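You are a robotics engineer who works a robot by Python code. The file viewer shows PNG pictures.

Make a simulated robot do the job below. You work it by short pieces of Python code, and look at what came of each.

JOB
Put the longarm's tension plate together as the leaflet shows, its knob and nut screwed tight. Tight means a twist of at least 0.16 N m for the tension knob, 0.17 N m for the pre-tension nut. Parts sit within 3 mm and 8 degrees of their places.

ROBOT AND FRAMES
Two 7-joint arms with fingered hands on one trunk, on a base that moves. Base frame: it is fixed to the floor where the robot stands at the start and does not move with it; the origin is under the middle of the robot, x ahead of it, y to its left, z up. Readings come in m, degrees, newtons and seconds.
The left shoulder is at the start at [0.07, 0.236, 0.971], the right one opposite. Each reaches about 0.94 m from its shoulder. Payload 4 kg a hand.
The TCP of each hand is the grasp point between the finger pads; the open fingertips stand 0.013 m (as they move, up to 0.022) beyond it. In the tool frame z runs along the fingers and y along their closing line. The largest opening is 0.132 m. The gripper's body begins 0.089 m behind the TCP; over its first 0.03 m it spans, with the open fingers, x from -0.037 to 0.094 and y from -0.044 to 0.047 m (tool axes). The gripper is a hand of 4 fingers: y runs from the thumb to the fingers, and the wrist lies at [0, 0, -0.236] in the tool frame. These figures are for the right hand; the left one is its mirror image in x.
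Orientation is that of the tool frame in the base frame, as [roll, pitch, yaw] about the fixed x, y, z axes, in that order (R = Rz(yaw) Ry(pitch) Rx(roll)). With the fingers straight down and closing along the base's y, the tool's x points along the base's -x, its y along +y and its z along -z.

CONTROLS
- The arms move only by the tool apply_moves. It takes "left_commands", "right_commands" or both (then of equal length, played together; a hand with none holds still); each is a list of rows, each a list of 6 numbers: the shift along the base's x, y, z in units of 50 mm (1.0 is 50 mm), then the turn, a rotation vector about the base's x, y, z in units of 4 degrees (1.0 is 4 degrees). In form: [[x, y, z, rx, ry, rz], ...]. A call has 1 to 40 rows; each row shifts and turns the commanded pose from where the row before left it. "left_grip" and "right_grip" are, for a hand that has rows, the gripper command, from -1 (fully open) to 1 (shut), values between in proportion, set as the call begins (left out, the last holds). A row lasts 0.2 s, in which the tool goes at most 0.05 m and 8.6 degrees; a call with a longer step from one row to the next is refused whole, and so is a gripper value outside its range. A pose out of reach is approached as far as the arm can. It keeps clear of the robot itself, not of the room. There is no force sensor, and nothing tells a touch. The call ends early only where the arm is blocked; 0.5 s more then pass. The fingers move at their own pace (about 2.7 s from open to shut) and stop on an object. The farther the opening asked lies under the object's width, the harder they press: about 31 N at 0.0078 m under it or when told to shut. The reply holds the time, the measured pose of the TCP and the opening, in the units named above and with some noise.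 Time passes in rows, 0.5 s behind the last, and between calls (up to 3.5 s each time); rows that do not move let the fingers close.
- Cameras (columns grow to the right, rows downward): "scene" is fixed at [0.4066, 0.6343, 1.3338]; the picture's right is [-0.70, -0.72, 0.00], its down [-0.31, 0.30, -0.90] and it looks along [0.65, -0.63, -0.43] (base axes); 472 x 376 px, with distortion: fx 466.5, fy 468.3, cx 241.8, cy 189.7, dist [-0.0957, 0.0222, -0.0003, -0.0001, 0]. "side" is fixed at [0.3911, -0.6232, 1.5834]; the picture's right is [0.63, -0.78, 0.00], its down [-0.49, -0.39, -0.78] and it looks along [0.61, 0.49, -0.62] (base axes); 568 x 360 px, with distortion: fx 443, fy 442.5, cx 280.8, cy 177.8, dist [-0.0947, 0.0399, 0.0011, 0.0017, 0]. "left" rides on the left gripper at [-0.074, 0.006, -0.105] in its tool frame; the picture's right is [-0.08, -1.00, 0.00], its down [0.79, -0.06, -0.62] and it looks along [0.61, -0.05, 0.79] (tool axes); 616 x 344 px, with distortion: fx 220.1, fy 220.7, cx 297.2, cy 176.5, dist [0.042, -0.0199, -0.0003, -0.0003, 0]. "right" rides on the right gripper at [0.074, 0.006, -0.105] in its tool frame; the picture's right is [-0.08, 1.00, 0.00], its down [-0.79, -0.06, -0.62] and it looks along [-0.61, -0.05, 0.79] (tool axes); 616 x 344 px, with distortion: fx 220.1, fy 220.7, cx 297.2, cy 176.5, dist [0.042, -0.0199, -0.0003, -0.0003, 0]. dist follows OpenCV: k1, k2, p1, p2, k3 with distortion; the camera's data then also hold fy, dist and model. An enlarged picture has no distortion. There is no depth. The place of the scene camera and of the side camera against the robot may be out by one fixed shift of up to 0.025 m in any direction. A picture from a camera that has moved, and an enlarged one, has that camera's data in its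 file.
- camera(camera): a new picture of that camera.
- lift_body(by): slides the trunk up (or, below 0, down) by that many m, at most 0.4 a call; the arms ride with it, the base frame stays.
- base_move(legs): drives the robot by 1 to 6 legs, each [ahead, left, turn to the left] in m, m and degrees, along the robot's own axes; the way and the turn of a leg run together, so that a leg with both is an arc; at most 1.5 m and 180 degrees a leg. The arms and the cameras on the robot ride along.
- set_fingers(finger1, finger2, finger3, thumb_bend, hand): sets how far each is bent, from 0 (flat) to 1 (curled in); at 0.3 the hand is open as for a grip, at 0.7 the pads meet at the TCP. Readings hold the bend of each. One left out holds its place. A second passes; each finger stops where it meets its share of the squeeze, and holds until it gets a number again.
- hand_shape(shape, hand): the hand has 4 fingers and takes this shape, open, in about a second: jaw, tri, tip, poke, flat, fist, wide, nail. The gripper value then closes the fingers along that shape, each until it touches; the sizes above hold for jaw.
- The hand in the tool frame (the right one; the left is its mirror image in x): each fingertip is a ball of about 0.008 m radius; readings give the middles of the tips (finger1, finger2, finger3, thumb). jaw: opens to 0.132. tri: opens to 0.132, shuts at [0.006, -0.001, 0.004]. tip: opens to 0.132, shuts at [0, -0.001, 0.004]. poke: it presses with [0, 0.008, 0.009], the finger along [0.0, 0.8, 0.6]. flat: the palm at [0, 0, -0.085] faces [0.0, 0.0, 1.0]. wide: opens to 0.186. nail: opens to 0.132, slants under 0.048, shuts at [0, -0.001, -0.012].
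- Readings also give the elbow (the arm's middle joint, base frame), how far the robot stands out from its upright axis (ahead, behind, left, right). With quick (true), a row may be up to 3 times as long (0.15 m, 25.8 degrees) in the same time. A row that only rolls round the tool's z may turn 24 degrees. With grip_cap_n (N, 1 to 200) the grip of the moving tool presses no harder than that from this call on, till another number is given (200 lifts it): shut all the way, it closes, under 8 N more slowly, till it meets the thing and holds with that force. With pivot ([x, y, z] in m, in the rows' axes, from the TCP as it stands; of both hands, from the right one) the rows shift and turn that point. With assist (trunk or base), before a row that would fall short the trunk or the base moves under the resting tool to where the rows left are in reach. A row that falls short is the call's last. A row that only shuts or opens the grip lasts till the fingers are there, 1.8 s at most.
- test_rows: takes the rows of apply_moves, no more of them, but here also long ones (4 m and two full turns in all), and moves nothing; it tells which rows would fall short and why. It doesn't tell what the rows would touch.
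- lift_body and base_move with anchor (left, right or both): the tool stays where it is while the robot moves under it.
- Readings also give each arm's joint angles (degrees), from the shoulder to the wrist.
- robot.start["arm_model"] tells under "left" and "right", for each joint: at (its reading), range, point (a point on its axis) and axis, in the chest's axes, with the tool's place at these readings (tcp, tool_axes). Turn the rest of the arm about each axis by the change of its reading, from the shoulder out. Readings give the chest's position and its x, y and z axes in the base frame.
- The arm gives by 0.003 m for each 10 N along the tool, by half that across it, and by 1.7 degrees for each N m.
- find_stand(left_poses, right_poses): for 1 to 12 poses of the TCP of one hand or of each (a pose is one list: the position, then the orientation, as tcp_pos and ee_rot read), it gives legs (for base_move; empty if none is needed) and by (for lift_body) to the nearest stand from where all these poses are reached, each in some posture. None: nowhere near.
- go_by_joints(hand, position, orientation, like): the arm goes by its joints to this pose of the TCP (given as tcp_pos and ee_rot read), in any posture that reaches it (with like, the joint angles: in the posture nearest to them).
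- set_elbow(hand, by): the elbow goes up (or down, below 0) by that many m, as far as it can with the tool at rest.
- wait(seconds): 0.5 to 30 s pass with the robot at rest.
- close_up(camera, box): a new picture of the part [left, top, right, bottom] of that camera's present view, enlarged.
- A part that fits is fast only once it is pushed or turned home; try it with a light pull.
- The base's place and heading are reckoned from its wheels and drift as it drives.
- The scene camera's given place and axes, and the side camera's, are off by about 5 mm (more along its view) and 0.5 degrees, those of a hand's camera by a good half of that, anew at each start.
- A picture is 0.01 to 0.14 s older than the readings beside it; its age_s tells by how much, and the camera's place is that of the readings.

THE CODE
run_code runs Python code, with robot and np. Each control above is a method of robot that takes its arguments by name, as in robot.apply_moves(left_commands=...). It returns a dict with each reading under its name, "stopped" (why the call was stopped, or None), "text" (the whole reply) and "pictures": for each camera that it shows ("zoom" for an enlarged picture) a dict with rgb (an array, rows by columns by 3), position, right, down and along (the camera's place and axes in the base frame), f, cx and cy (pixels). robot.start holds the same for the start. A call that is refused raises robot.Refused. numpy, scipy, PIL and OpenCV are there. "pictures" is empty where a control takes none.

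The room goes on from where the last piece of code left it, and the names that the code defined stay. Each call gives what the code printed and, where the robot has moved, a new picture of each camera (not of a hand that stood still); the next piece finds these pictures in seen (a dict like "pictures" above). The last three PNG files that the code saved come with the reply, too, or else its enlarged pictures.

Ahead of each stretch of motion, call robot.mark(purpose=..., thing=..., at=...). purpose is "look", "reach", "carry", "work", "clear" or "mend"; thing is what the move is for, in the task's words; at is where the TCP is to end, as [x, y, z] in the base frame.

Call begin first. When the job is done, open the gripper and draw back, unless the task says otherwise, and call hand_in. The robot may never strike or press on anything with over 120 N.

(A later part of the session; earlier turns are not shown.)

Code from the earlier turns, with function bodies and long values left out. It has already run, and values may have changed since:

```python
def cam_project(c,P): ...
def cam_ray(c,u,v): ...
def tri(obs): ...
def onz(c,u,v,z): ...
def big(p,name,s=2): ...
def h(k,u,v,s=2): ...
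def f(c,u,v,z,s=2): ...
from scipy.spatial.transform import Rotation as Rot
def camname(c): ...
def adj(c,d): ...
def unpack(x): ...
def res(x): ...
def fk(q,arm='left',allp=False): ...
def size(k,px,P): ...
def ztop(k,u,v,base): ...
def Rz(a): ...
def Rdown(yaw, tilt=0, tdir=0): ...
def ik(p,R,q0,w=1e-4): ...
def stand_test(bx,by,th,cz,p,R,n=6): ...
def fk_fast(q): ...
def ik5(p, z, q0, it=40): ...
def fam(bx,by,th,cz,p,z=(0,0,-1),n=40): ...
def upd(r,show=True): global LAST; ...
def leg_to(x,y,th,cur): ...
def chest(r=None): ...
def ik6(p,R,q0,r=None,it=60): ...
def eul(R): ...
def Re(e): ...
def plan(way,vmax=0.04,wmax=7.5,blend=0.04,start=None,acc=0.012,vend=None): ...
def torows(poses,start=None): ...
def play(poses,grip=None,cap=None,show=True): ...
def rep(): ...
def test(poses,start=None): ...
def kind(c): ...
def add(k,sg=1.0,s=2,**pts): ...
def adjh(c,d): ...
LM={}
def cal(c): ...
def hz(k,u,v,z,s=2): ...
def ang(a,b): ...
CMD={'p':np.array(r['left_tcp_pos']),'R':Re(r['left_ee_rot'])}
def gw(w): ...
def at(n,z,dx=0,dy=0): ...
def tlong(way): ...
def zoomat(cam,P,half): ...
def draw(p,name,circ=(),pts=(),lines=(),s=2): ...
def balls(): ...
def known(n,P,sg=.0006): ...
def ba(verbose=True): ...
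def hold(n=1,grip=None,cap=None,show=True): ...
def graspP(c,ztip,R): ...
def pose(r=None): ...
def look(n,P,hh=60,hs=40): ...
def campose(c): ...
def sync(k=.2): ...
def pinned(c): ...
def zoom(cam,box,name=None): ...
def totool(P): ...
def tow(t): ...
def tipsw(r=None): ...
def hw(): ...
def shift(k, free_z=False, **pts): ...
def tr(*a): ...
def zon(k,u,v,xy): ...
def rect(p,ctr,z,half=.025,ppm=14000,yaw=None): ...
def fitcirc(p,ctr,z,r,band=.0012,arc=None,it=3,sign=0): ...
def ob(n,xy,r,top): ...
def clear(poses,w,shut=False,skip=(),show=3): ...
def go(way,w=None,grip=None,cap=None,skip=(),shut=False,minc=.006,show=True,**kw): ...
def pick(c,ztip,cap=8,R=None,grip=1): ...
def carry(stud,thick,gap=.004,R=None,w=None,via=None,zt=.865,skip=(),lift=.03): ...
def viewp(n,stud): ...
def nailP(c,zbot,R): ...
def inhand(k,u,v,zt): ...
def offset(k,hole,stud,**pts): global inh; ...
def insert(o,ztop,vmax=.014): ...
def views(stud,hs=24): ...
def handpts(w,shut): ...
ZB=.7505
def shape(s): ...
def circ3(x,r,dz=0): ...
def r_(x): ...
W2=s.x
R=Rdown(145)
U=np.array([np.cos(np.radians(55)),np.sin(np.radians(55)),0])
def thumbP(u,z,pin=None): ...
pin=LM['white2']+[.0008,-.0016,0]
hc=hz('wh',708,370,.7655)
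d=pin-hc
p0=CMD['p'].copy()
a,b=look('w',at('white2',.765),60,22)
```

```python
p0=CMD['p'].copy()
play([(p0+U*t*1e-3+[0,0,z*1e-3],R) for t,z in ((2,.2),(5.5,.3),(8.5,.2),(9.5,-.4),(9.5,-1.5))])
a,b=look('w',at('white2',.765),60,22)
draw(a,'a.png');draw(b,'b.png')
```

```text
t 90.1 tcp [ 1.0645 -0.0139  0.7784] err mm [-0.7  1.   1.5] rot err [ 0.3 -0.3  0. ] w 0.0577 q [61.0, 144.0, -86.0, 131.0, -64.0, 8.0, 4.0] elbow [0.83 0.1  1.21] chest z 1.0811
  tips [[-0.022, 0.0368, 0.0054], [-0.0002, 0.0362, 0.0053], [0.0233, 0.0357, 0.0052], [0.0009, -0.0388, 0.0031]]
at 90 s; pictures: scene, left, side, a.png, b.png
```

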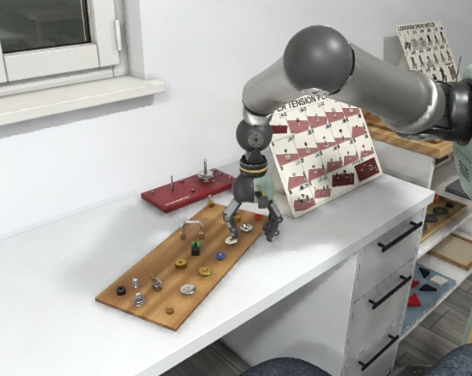

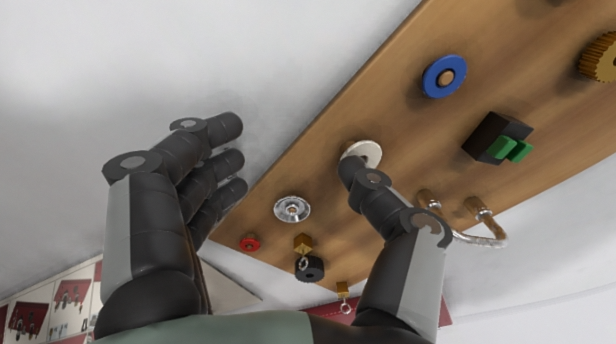

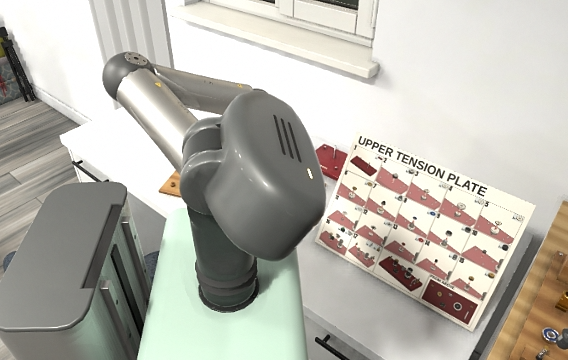

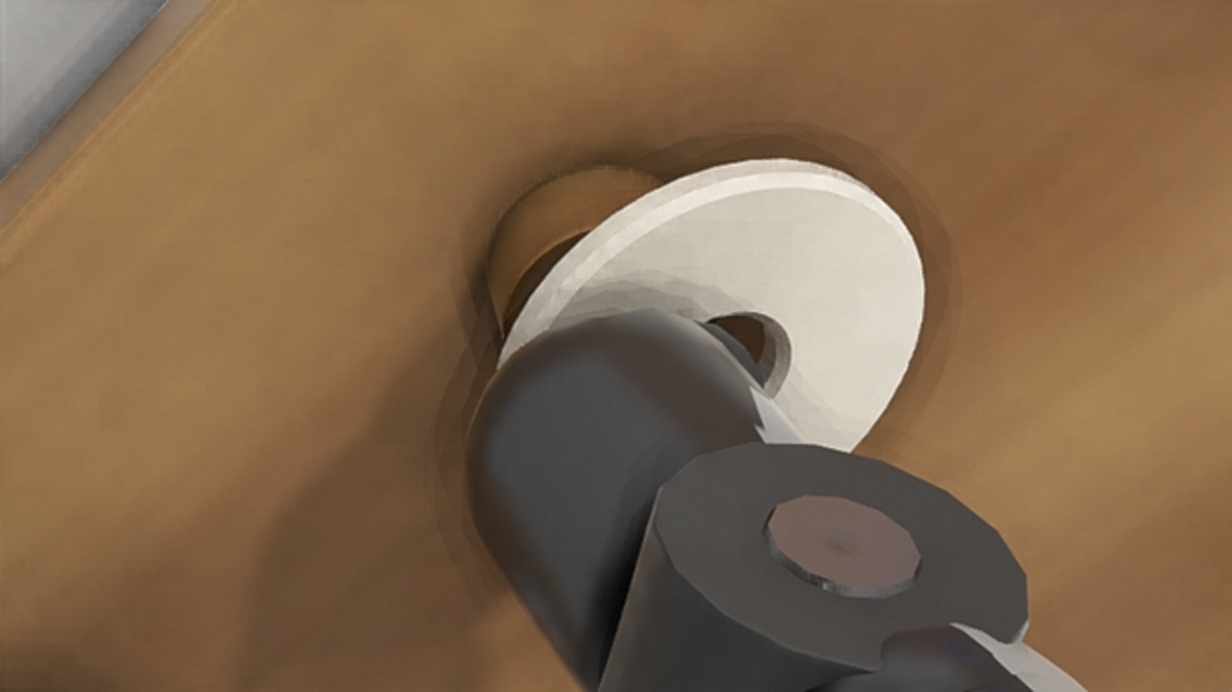

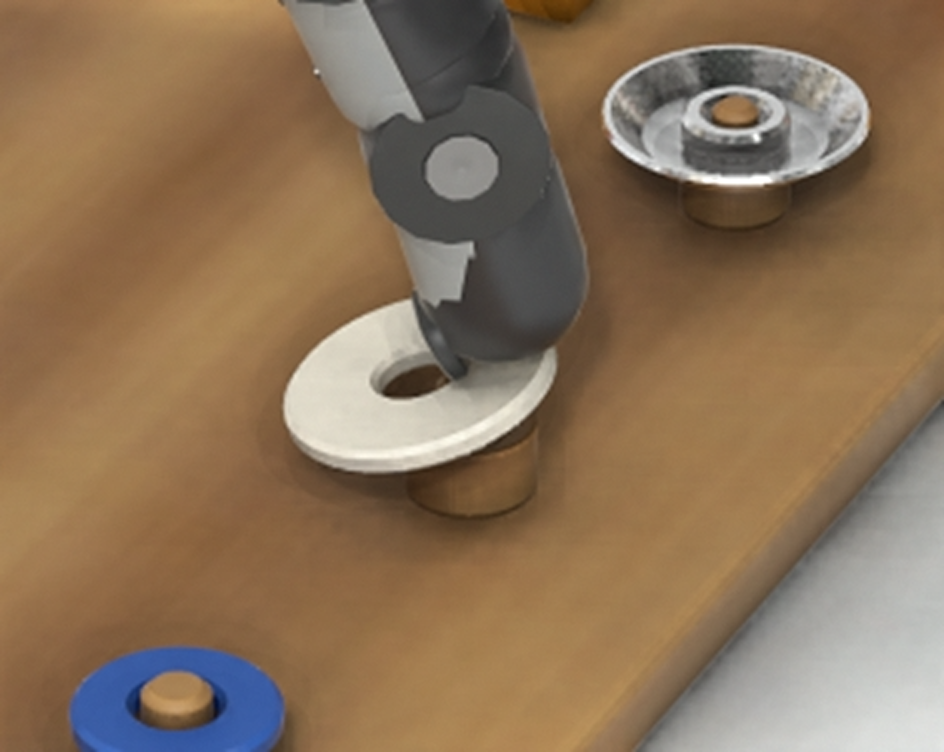

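```python
p0=CMD['p'].copy()
play([(p0-U*t*1e-3+[0,0,z*1e-3],R) for t,z in ((1.5,-.2),(3.5,-.3),(5.5,-.4),(6.5,-.5))])
a,b=look('w',at('white2',.765),60,22)
draw(a,'a.png');draw(b,'b.png')
```

```text
t 91.2 tcp [ 1.063  -0.0186  0.7796] err mm [1.5 1.6 3.2] rot err [ 0.7 -0.5  0.1] w 0.0599 q [61.0, 144.0, -86.0, 132.0, -64.0, 7.0, 4.0] elbow [0.83 0.1  1.21] chest z 1.081
  tips [[-0.022, 0.0368, 0.0054], [-0.0002, 0.0362, 0.0053], [0.0233, 0.0357, 0.0052], [0.0008, -0.041, 0.0038]]
at 92 s; pictures: scene, left, side, a.png, b.png
```

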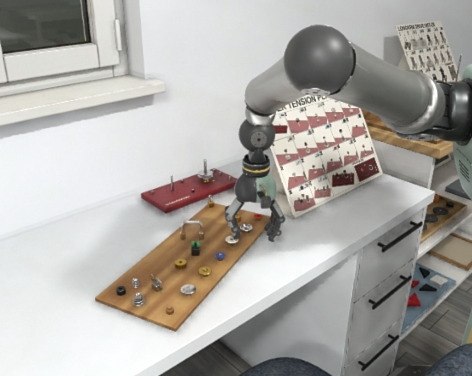

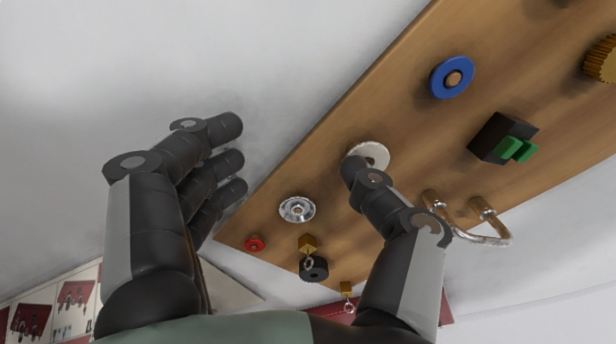

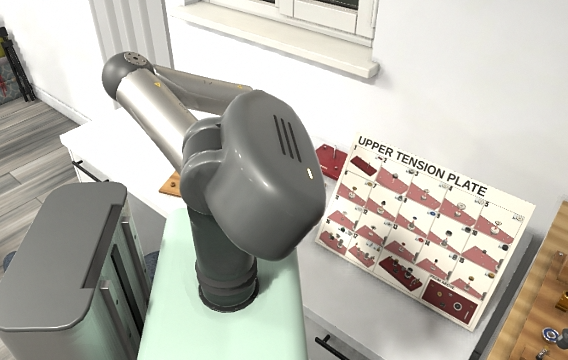

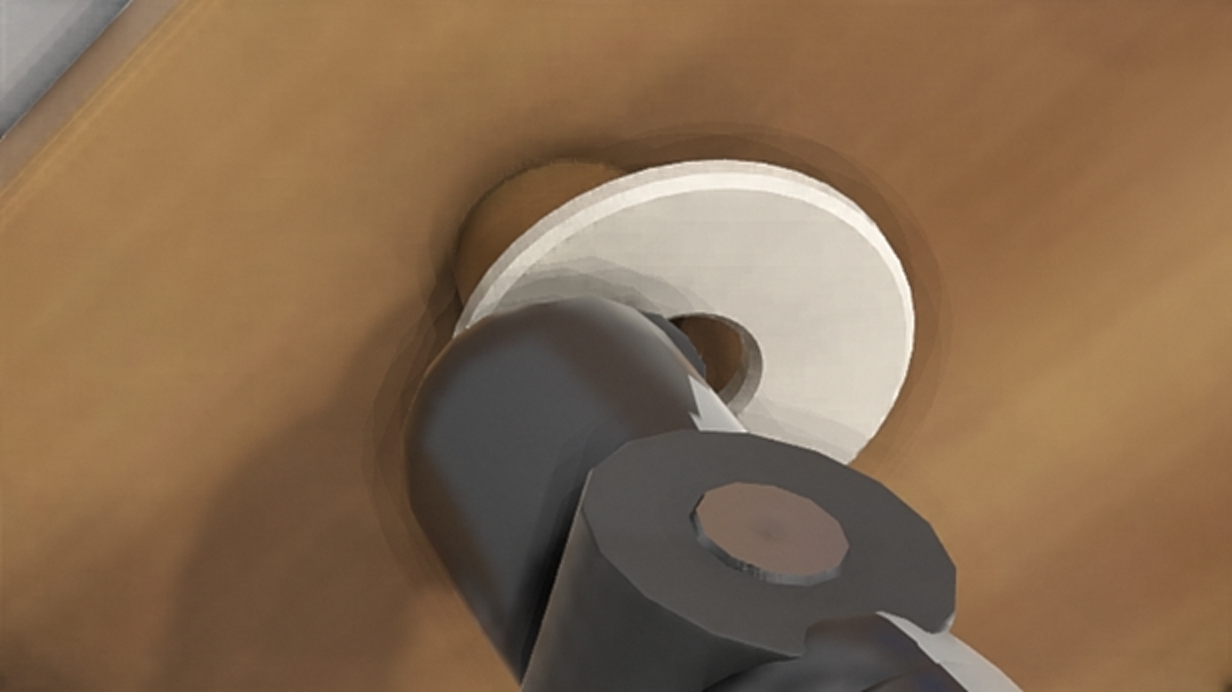

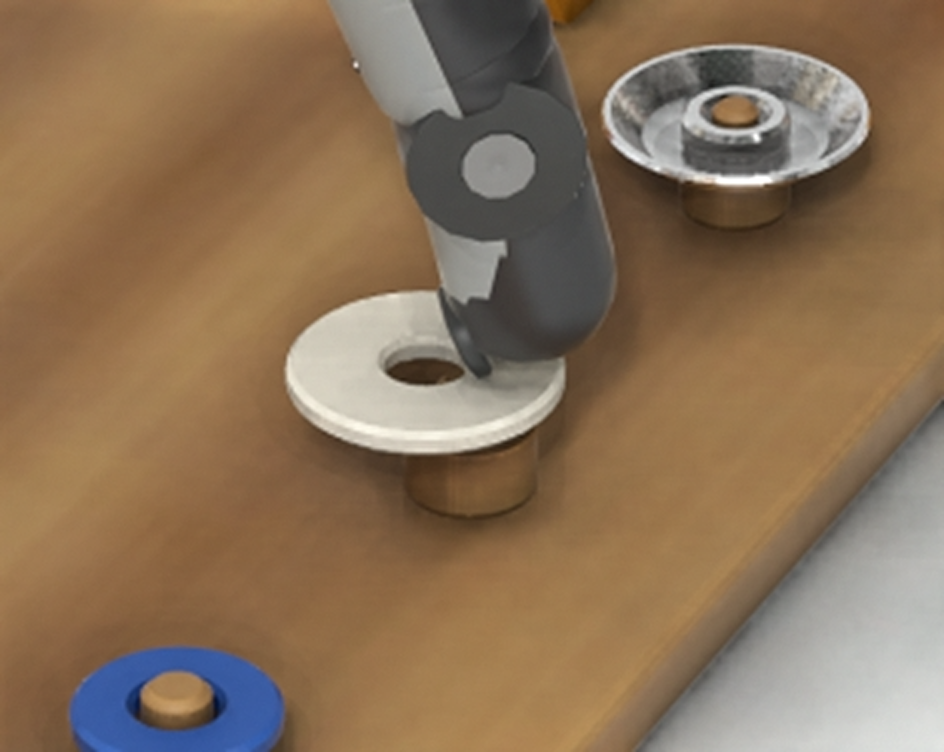

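```python
p0=CMD['p'].copy()
play([(p0+U*t*1e-3+[0,0,z*1e-3],R) for t,z in ((2.5,1.5),(4,3.5),(5,6),(6.5,9),(9,14))]+plan([(np.array([*(pin+U*.008)[:2],.805]),R)],start=(p0+U*.009+[0,0,.014],R),acc=.008),show=False)
shape('nail');rep();sync()
a,b=look('w',at('white2',.765),60,22)
cp=circ3(W2,.015)[0]
draw(a,'a.png',pts=cp[::12]+(pin-LM['white2']));draw(b,'b.png',pts=cp[::12])
```

```text
t 95.1 tcp [1.0936 0.0262 0.8058] err mm [-0.3  0.4  0.8] rot err [ 0.1  0.  -0. ] w 0.1303 q [58.0, 144.0, -83.0, 122.0, -66.0, 15.0, -4.0] elbow [0.83 0.09 1.22] chest z 1.0804
  tips [[-0.0227, 0.0985, -0.0095], [0.0, 0.0732, 0.0051], [0.0227, 0.0986, -0.009], [0.0, -0.0717, 0.0039]]
at 95 s; pictures: scene, left, side, a.png, b.png
```

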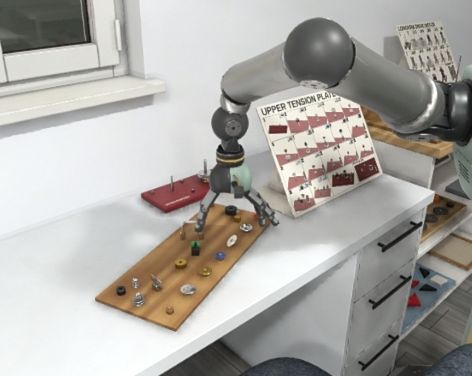

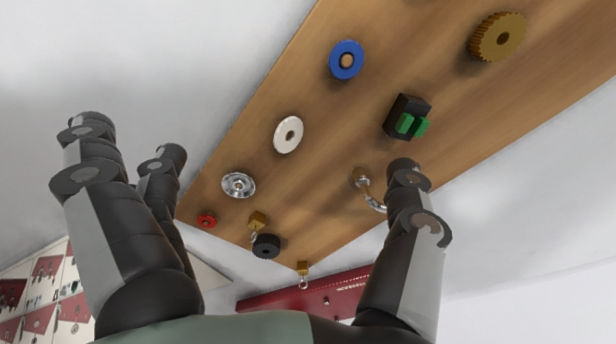

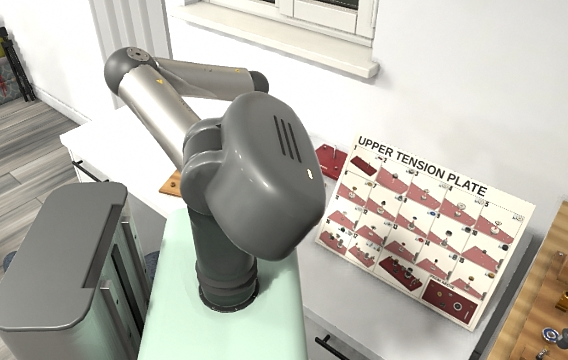

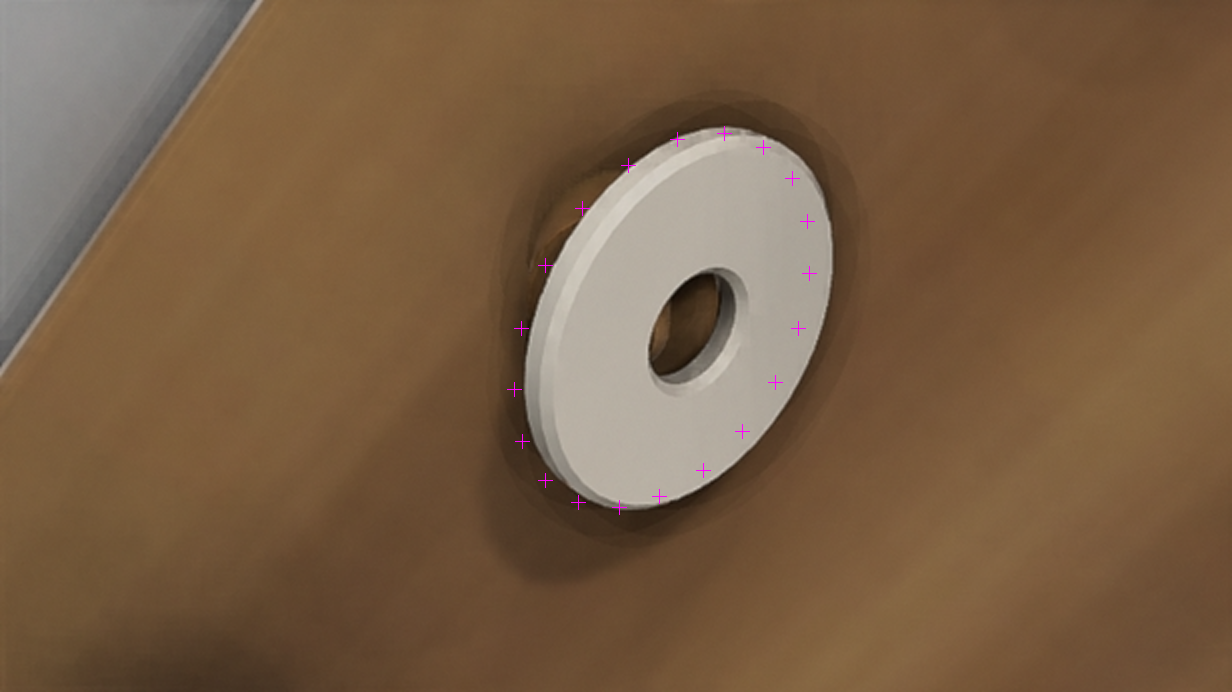

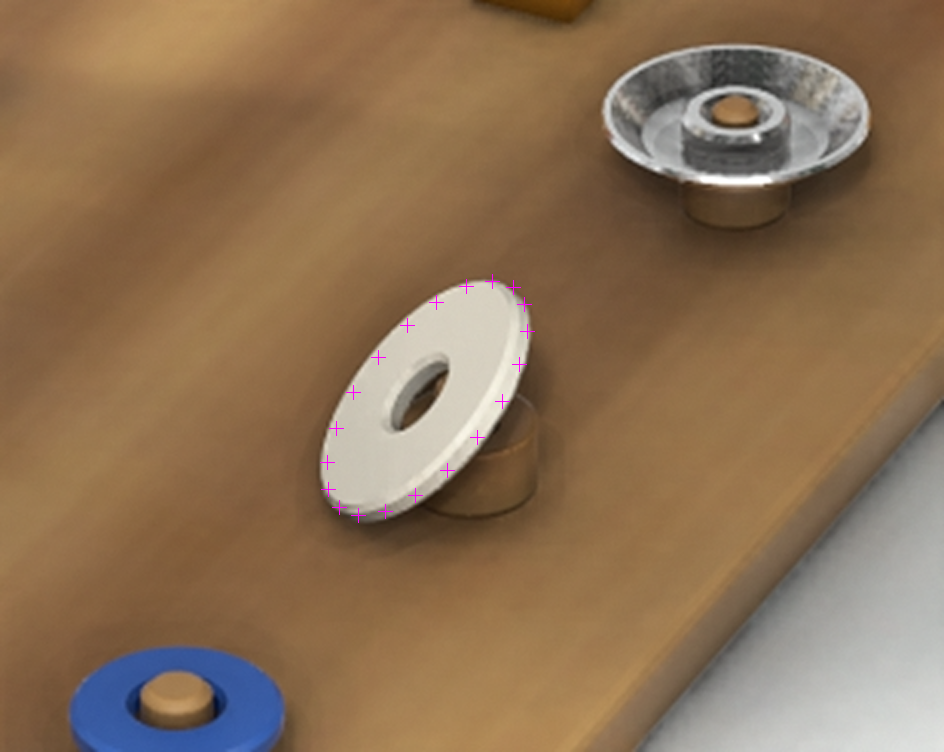

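```python
pin=LM['white2']+[.001,-.0008,0]
Rr=Rot.from_rotvec(np.array([-U[1],U[0],0])*np.radians(4)).as_matrix()@R
def nailT(u,z): return np.array([pin[0],pin[1],ZB+z*1e-3])+U*u*1e-3-Rr@np.array([0,.0112,-.0025])
ps=plan([(nailT(-3.5,33),Rr)],acc=.003,vmax=.004)
play([(CMD['p'].copy(),CMD['R'].copy())]*6+ps,grip=gw(.018),cap=5)
a,b=look('w',at('white2',.772),70,26)
draw(a,'a.png',[(np.array([*pin[:2],.7585]),.007,'h',(255,0,0))]+balls(),pts=[tow([0,.0112,-.0025])]);draw(b,'b.png',balls(),pts=[tow([0,.0112,-.0025]),tow([0,-.0156,-.0025])])
```

```text
t 100.8 tcp [1.0933 0.026  0.7814] err mm [-0.5 -0.2  1.2] rot err [-0.1  0.2  0.1] w 0.0177 q [59.0, 141.0, -87.0, 117.0, -64.0, 17.0, -7.0] elbow [0.84 0.09 1.21] chest z 1.0804
  tips [[-0.0229, 0.1023, -0.0106], [-0.0005, 0.017, -0.0109], [0.0229, 0.1021, -0.0122], [-0.0008, -0.0186, -0.0117]]
at 101 s; pictures: scene, left, side, a.png, b.png
```

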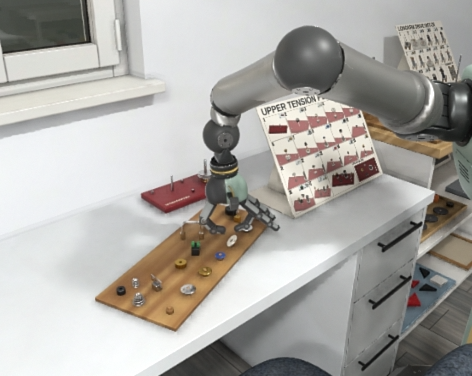

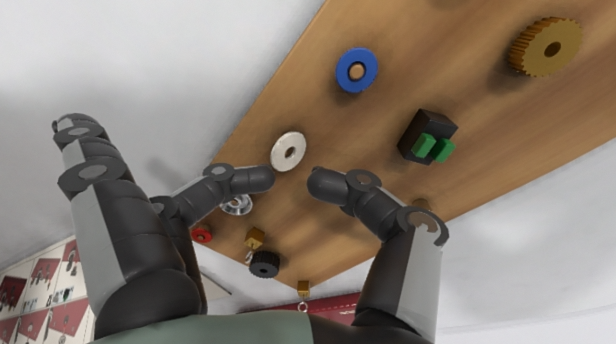

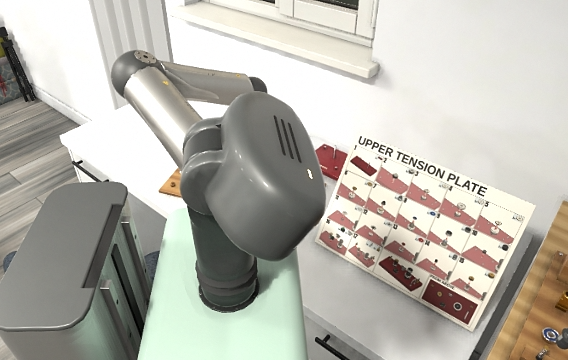

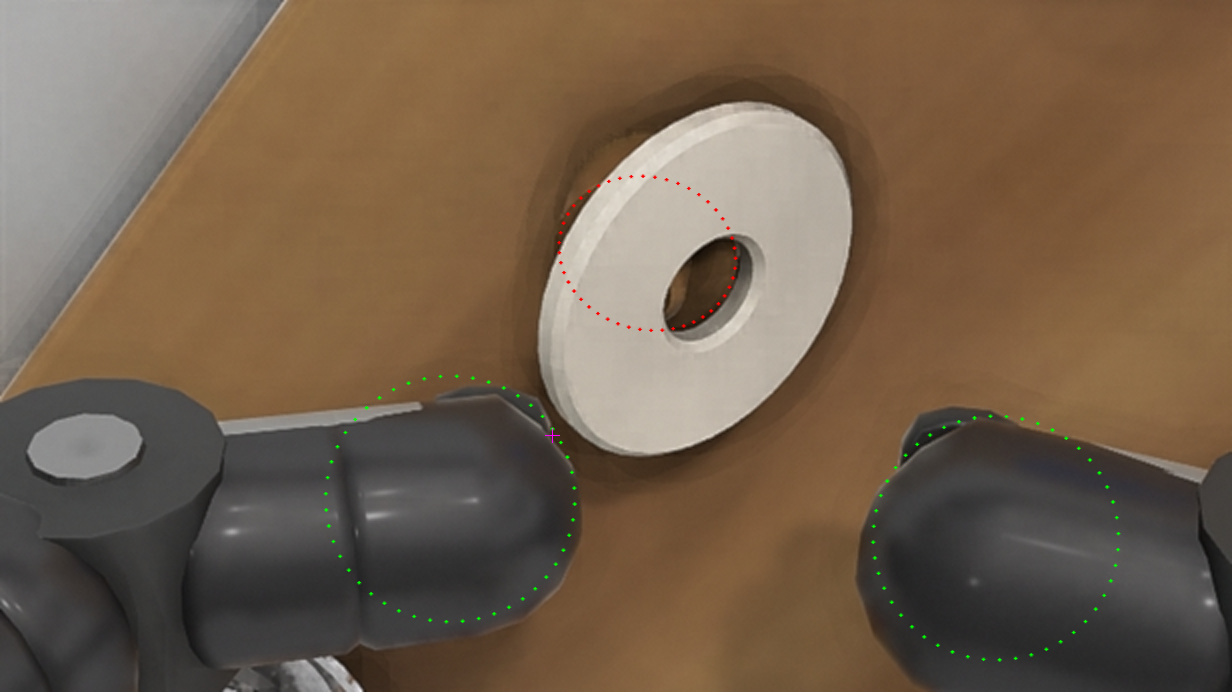

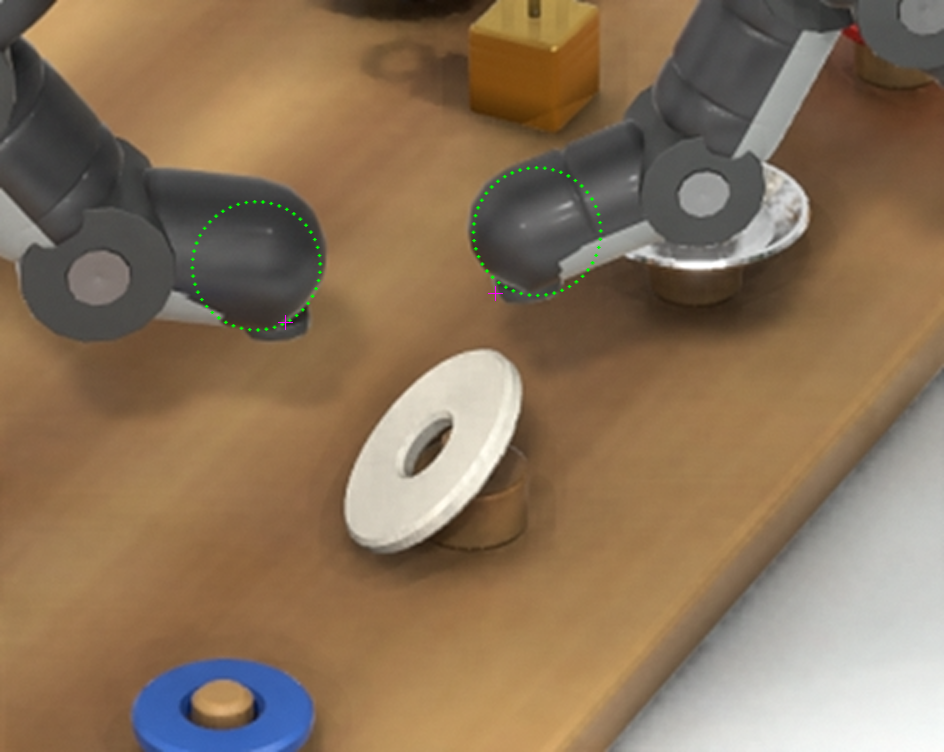

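```python
play([(nailT(u,z),Rr) for u,z in ((-3,29),(-2.5,24.5),(-2.5,21),(-2.5,18),(-3,16),(-4.5,15.0))])
a,b=look('w',at('white2',.767),70,26)
draw(a,'a.png');draw(b,'b.png')
```

```text
t 102.3 tcp [1.0936 0.0261 0.7636] err mm [0.4 0.8 1.4] rot err [-0.   0.1  0.1] w 0.0177 q [62.0, 140.0, -91.0, 117.0, -64.0, 14.0, -7.0] elbow [0.85 0.1  1.2 ] chest z 1.0823
  tips [[-0.0229, 0.1023, -0.0106], [-0.0005, 0.017, -0.0109], [0.0229, 0.1021, -0.0122], [-0.0008, -0.0186, -0.0117]]
at 102 s; pictures: scene, left, side, a.png, b.png
```

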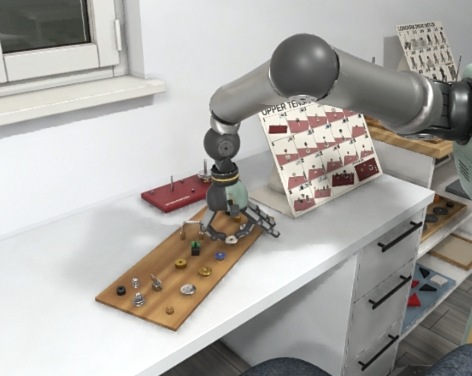

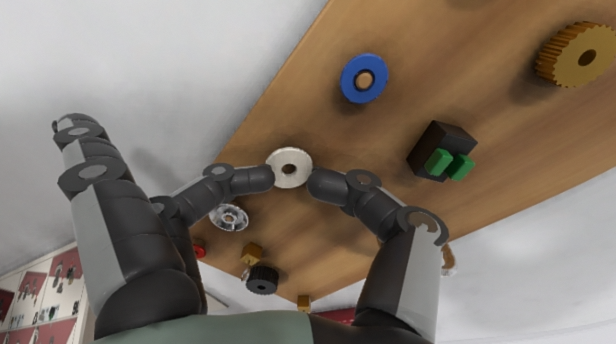

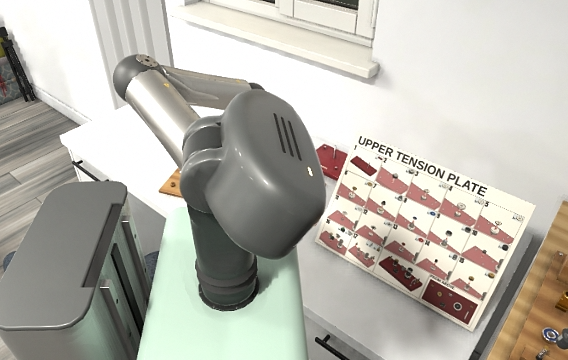

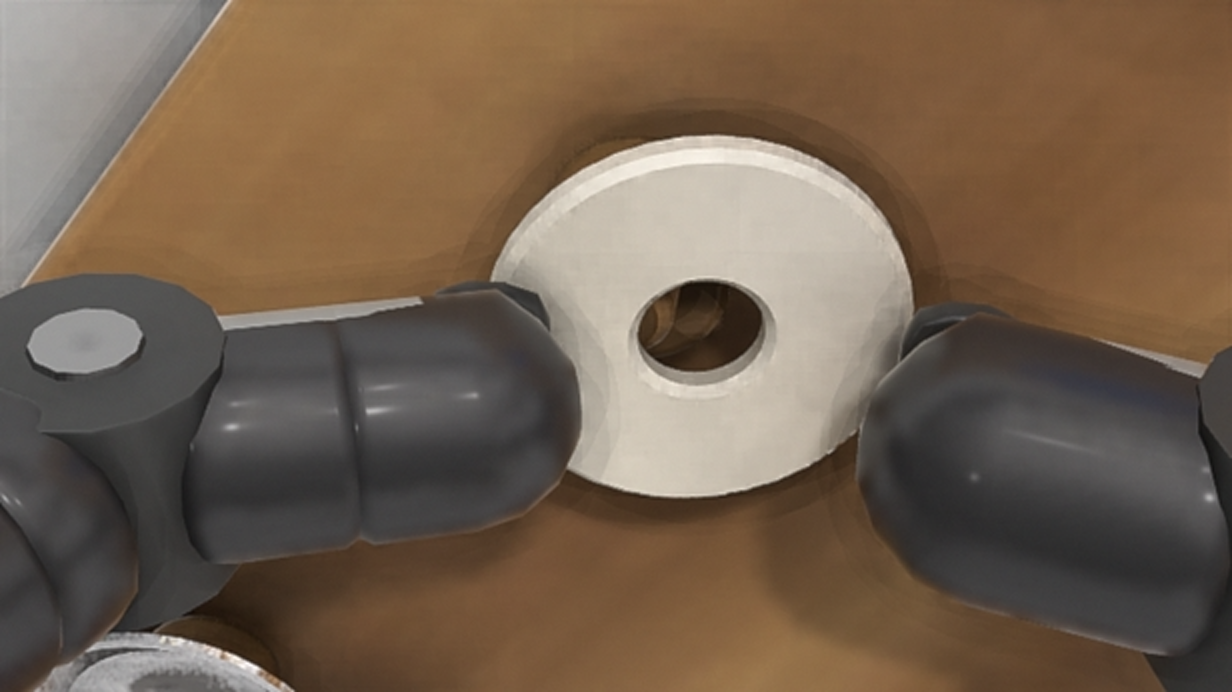

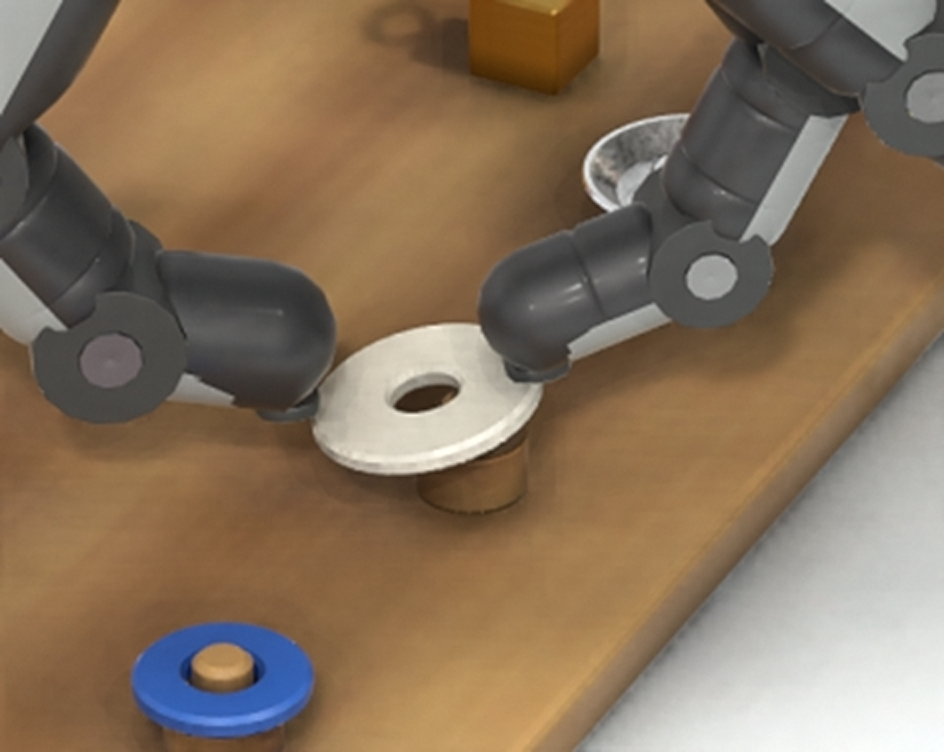

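```python
play([(nailT(u,z),Rr) for u,z in ((-3.7,14.6),(-3.7,13.6))])
a,b=look('w',at('white2',.767),70,26)
draw(a,'a.png');draw(b,'b.png')
```

```text
t 102.9 tcp [1.0928 0.0256 0.7629] err mm [-0.9 -0.4  2.1] rot err [-0.   0.1  0.1] w 0.0177 q [62.0, 139.0, -91.0, 117.0, -63.0, 14.0, -7.0] elbow [0.85 0.1  1.2 ] chest z 1.0823
  tips [[-0.0229, 0.1023, -0.0106], [-0.0005, 0.017, -0.0109], [0.0229, 0.1021, -0.0122], [-0.0008, -0.0186, -0.0117]]
at 103 s; pictures: scene, side, a.png, b.png
```

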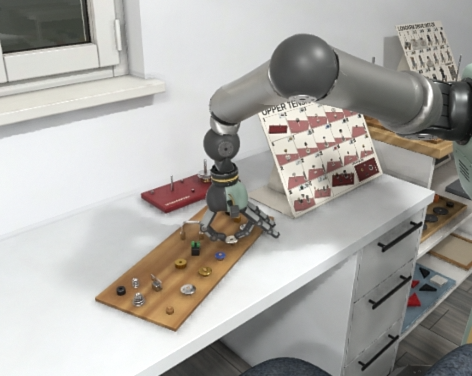

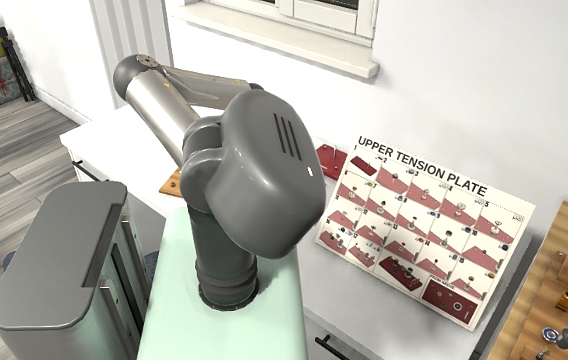

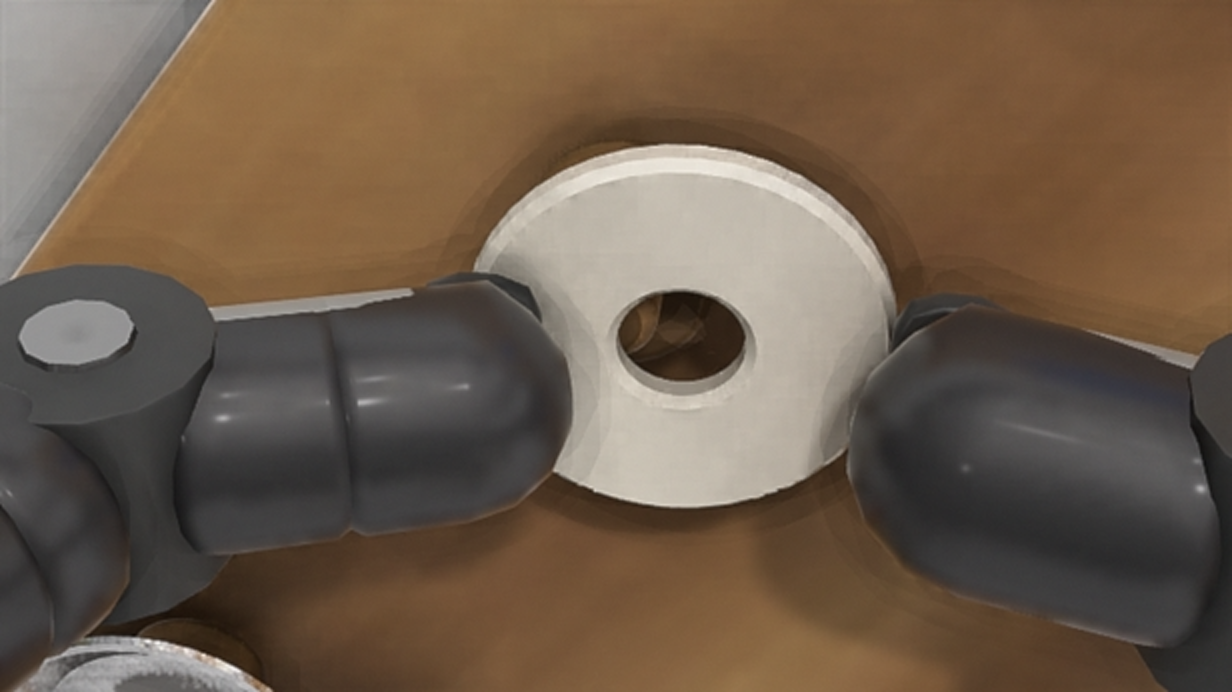

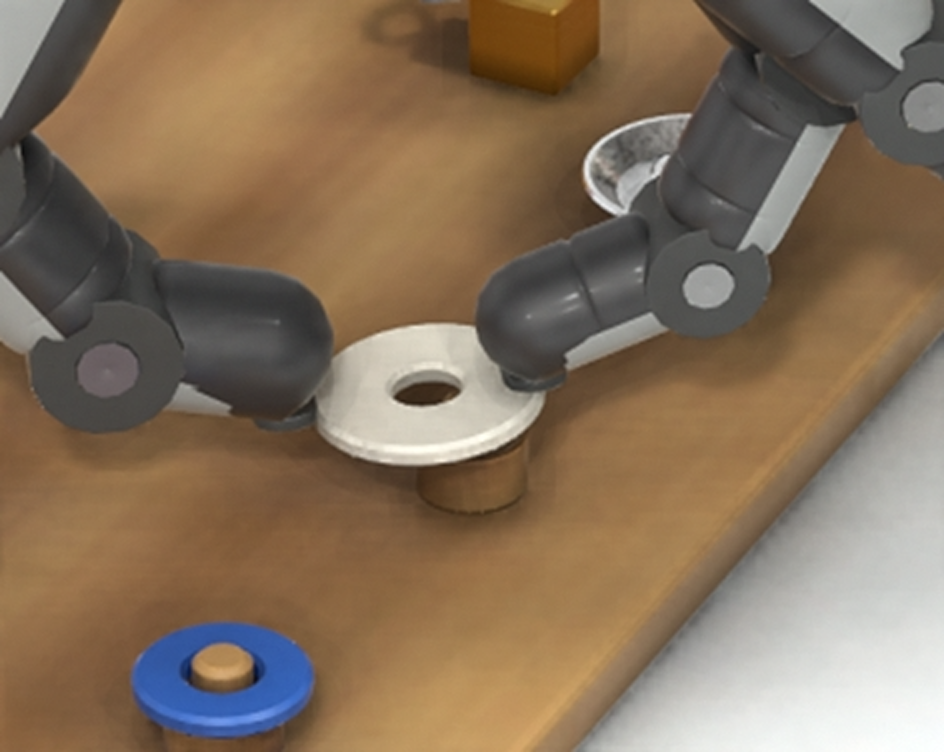

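```python
hc=hz('wh',682,349,.7645);print((hc-pin)@U,(hc-pin)@np.array([U[1],-U[0],0]))
play([(nailT(u,z),Rr) for u,z in ((-5,13.5),(-6.7,13.4),(-8.3,13.3),(-9.5,13.2))])
a,b=look('w',at('white2',.765),70,26)
draw(a,'a.png');draw(b,'b.png')
```

```text
0.005991328534876826 0.0008491527902284867
t 104.1 tcp [1.0886 0.0189 0.7615] err mm [-1.7 -2.4  1.1] rot err [-0.1  0.2  0. ] w 0.0177 q [62.0, 140.0, -91.0, 118.0, -63.0, 14.0, -6.0] elbow [0.85 0.1  1.2 ] chest z 1.0822
  tips [[-0.0229, 0.1023, -0.0106], [-0.0005, 0.017, -0.0109], [0.0229, 0.1021, -0.0122], [-0.0008, -0.0186, -0.0117]]
at 104 s; pictures: scene, left, side, a.png, b.png
```

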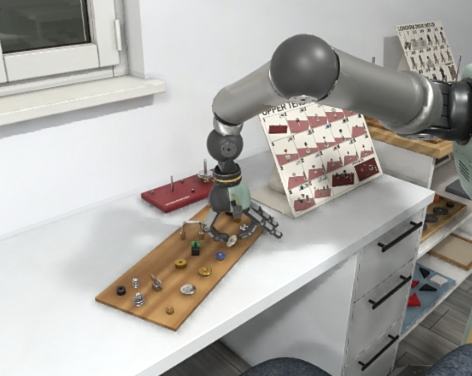

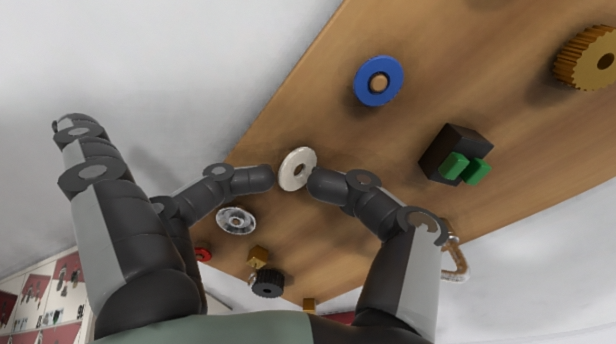

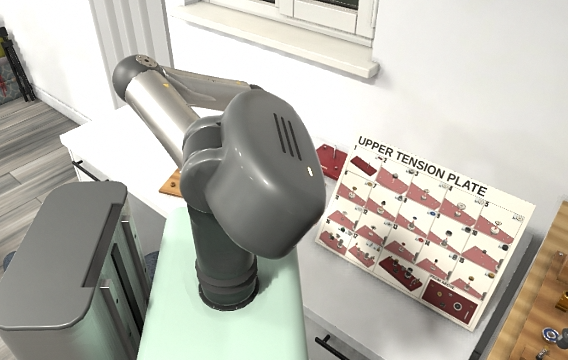

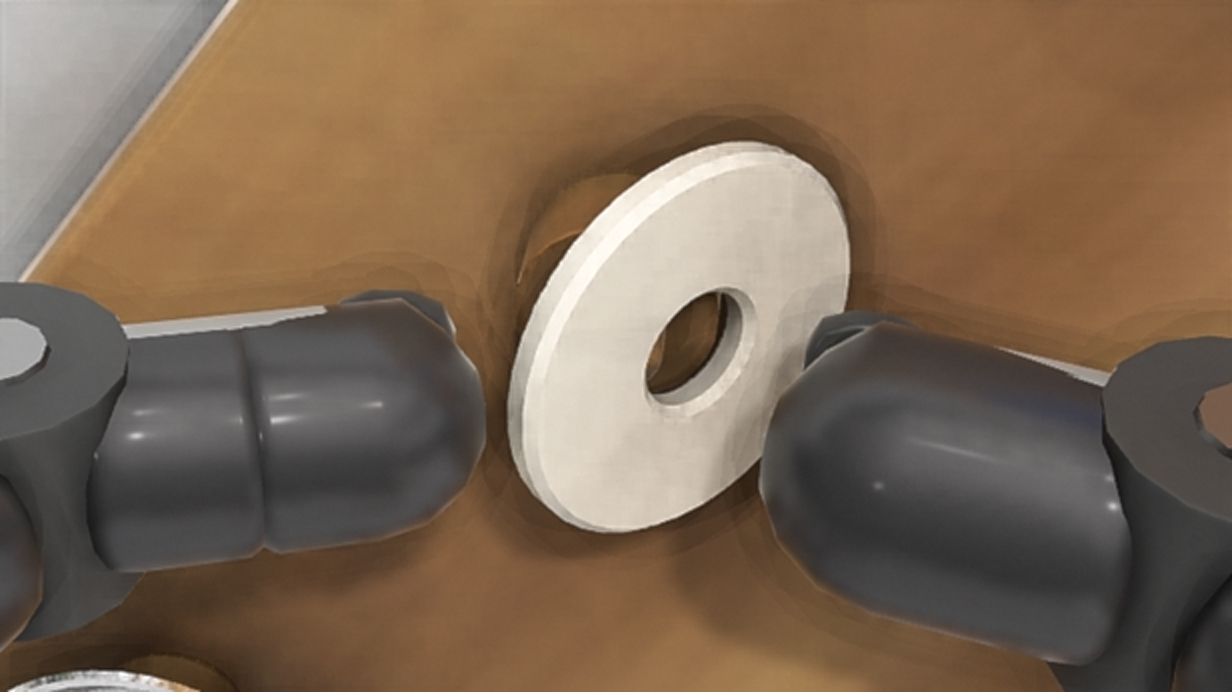

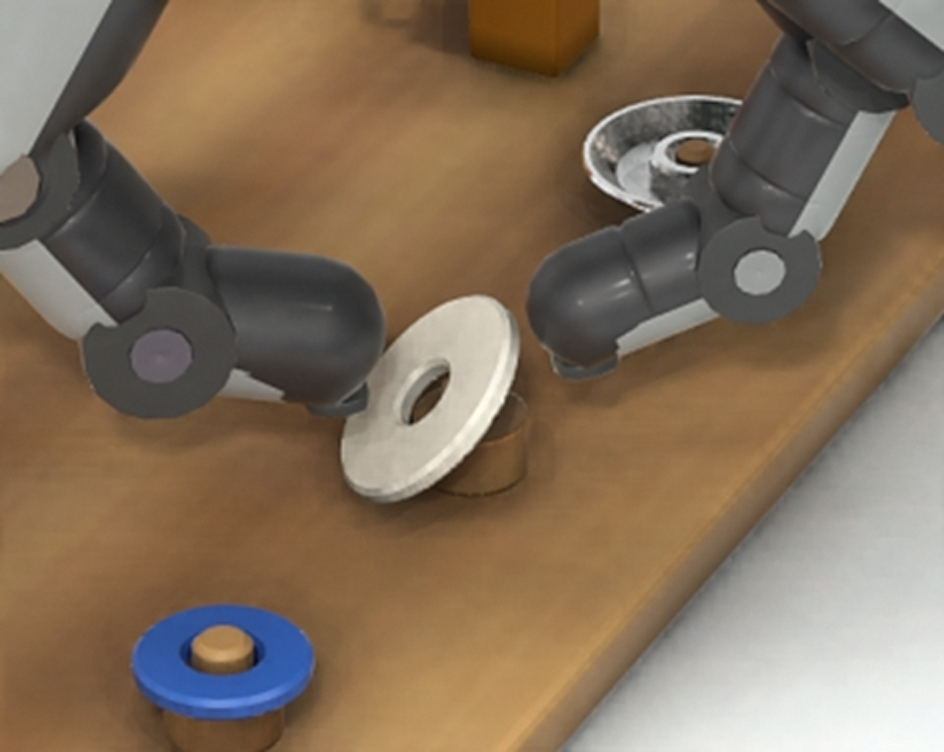

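```python
Rr=Rot.from_rotvec(np.array([-U[1],U[0],0])*np.radians(9)).as_matrix()@R
def nailT(u,z): return np.array([pin[0],pin[1],ZB+z*1e-3])+U*u*1e-3-Rr@np.array([0,.0128,-.0025])
Rm=Rot.from_rotvec(np.array([-U[1],U[0],0])*np.radians(6.5)).as_matrix()@R
ps=[(CMD['p']+[0,0,.004]+U*.001,CMD['R']),(nailT(-7.5,23),Rm),(nailT(-4.5,25),Rr)]+[(nailT(u,z),Rr) for u,z in ((-2.8,23.5),(-2.8,20.5),(-3.5,17.5),(-4.5,15),(-4.8,13.0))]
print(clear(ps,.021,skip=['white2']))
play(ps,grip=gw(.021))
a,b=look('w',at('white2',.765),70,26)
draw(a,'a.png');draw(b,'b.png')
```

```text
[('sensor', 2.5, 'th'), ('ubar0', 16.0, 'th'), ('ubar1', 19.0, 'th')]
t 106.2 tcp [1.0944 0.0266 0.7604] err mm [0.6 0.5 1.4] rot err [-0.1  0.1  0.1] w 0.0204 q [61.0, 138.0, -92.0, 112.0, -64.0, 20.0, -10.0] elbow [0.86 0.1  1.2 ] chest z 1.0823
  tips [[-0.0229, 0.1023, -0.0106], [0.0002, 0.0194, -0.0114], [0.0229, 0.1021, -0.0122], [0.0007, -0.0213, -0.0119]]
at 106 s; pictures: scene, left, side, a.png, b.png
```

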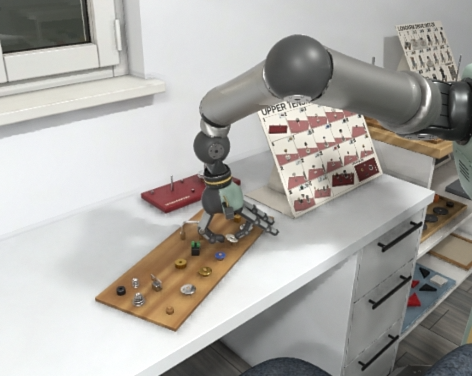

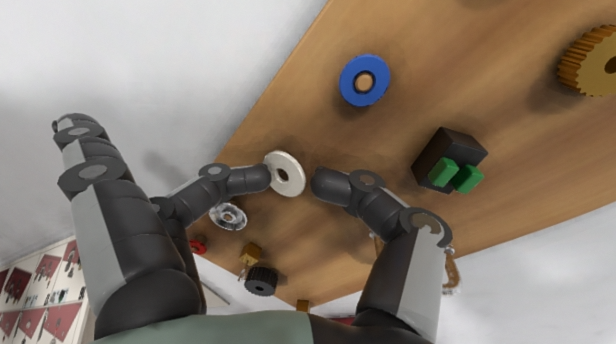

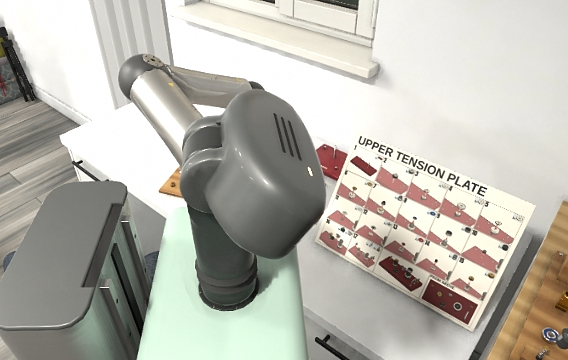

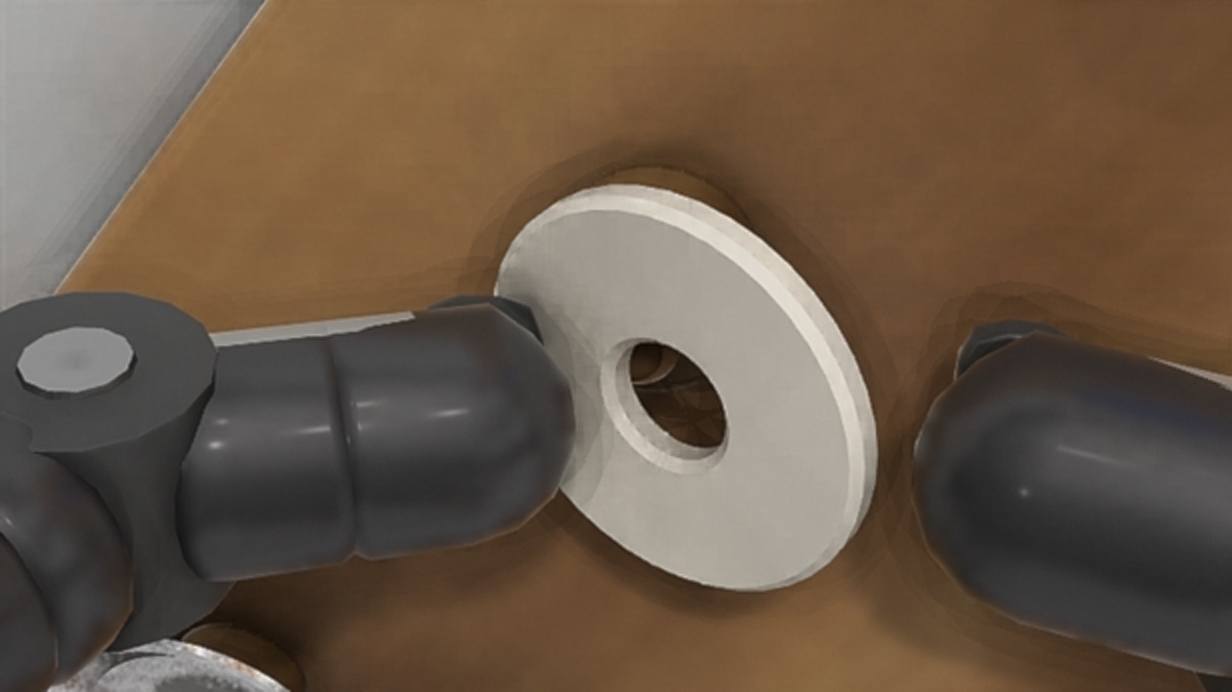

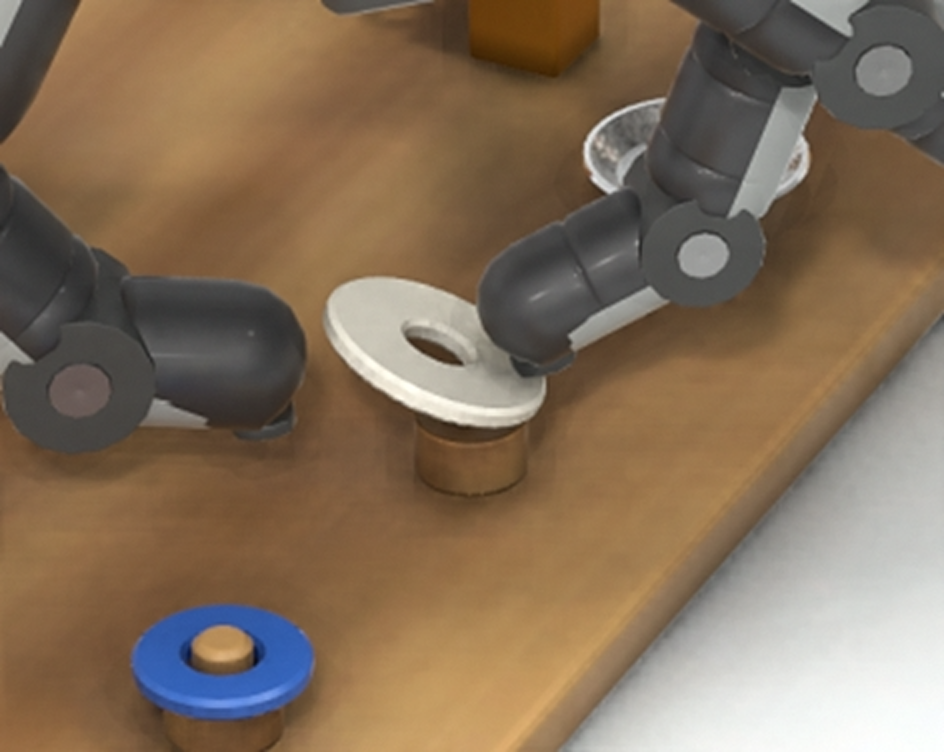

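```python
play([(nailT(u,z),Rr) for u,z in ((-5.8,13.3),(-7.2,13.3),(-8.6,13.2))])
a,b=look('w',at('white2',.765),70,26)
draw(a,'a.png');draw(b,'b.png')
```

```text
t 107.3 tcp [1.0911 0.0239 0.7614] err mm [-0.5  0.9  2.2] rot err [-0.   0.1  0.1] w 0.0204 q [61.0, 138.0, -92.0, 113.0, -64.0, 20.0, -9.0] elbow [0.86 0.09 1.19] chest z 1.0823
  tips [[-0.0229, 0.1023, -0.0106], [0.0002, 0.0194, -0.0114], [0.0229, 0.1021, -0.0122], [0.0007, -0.0213, -0.0119]]
at 107 s; pictures: scene, left, side, a.png, b.png
```

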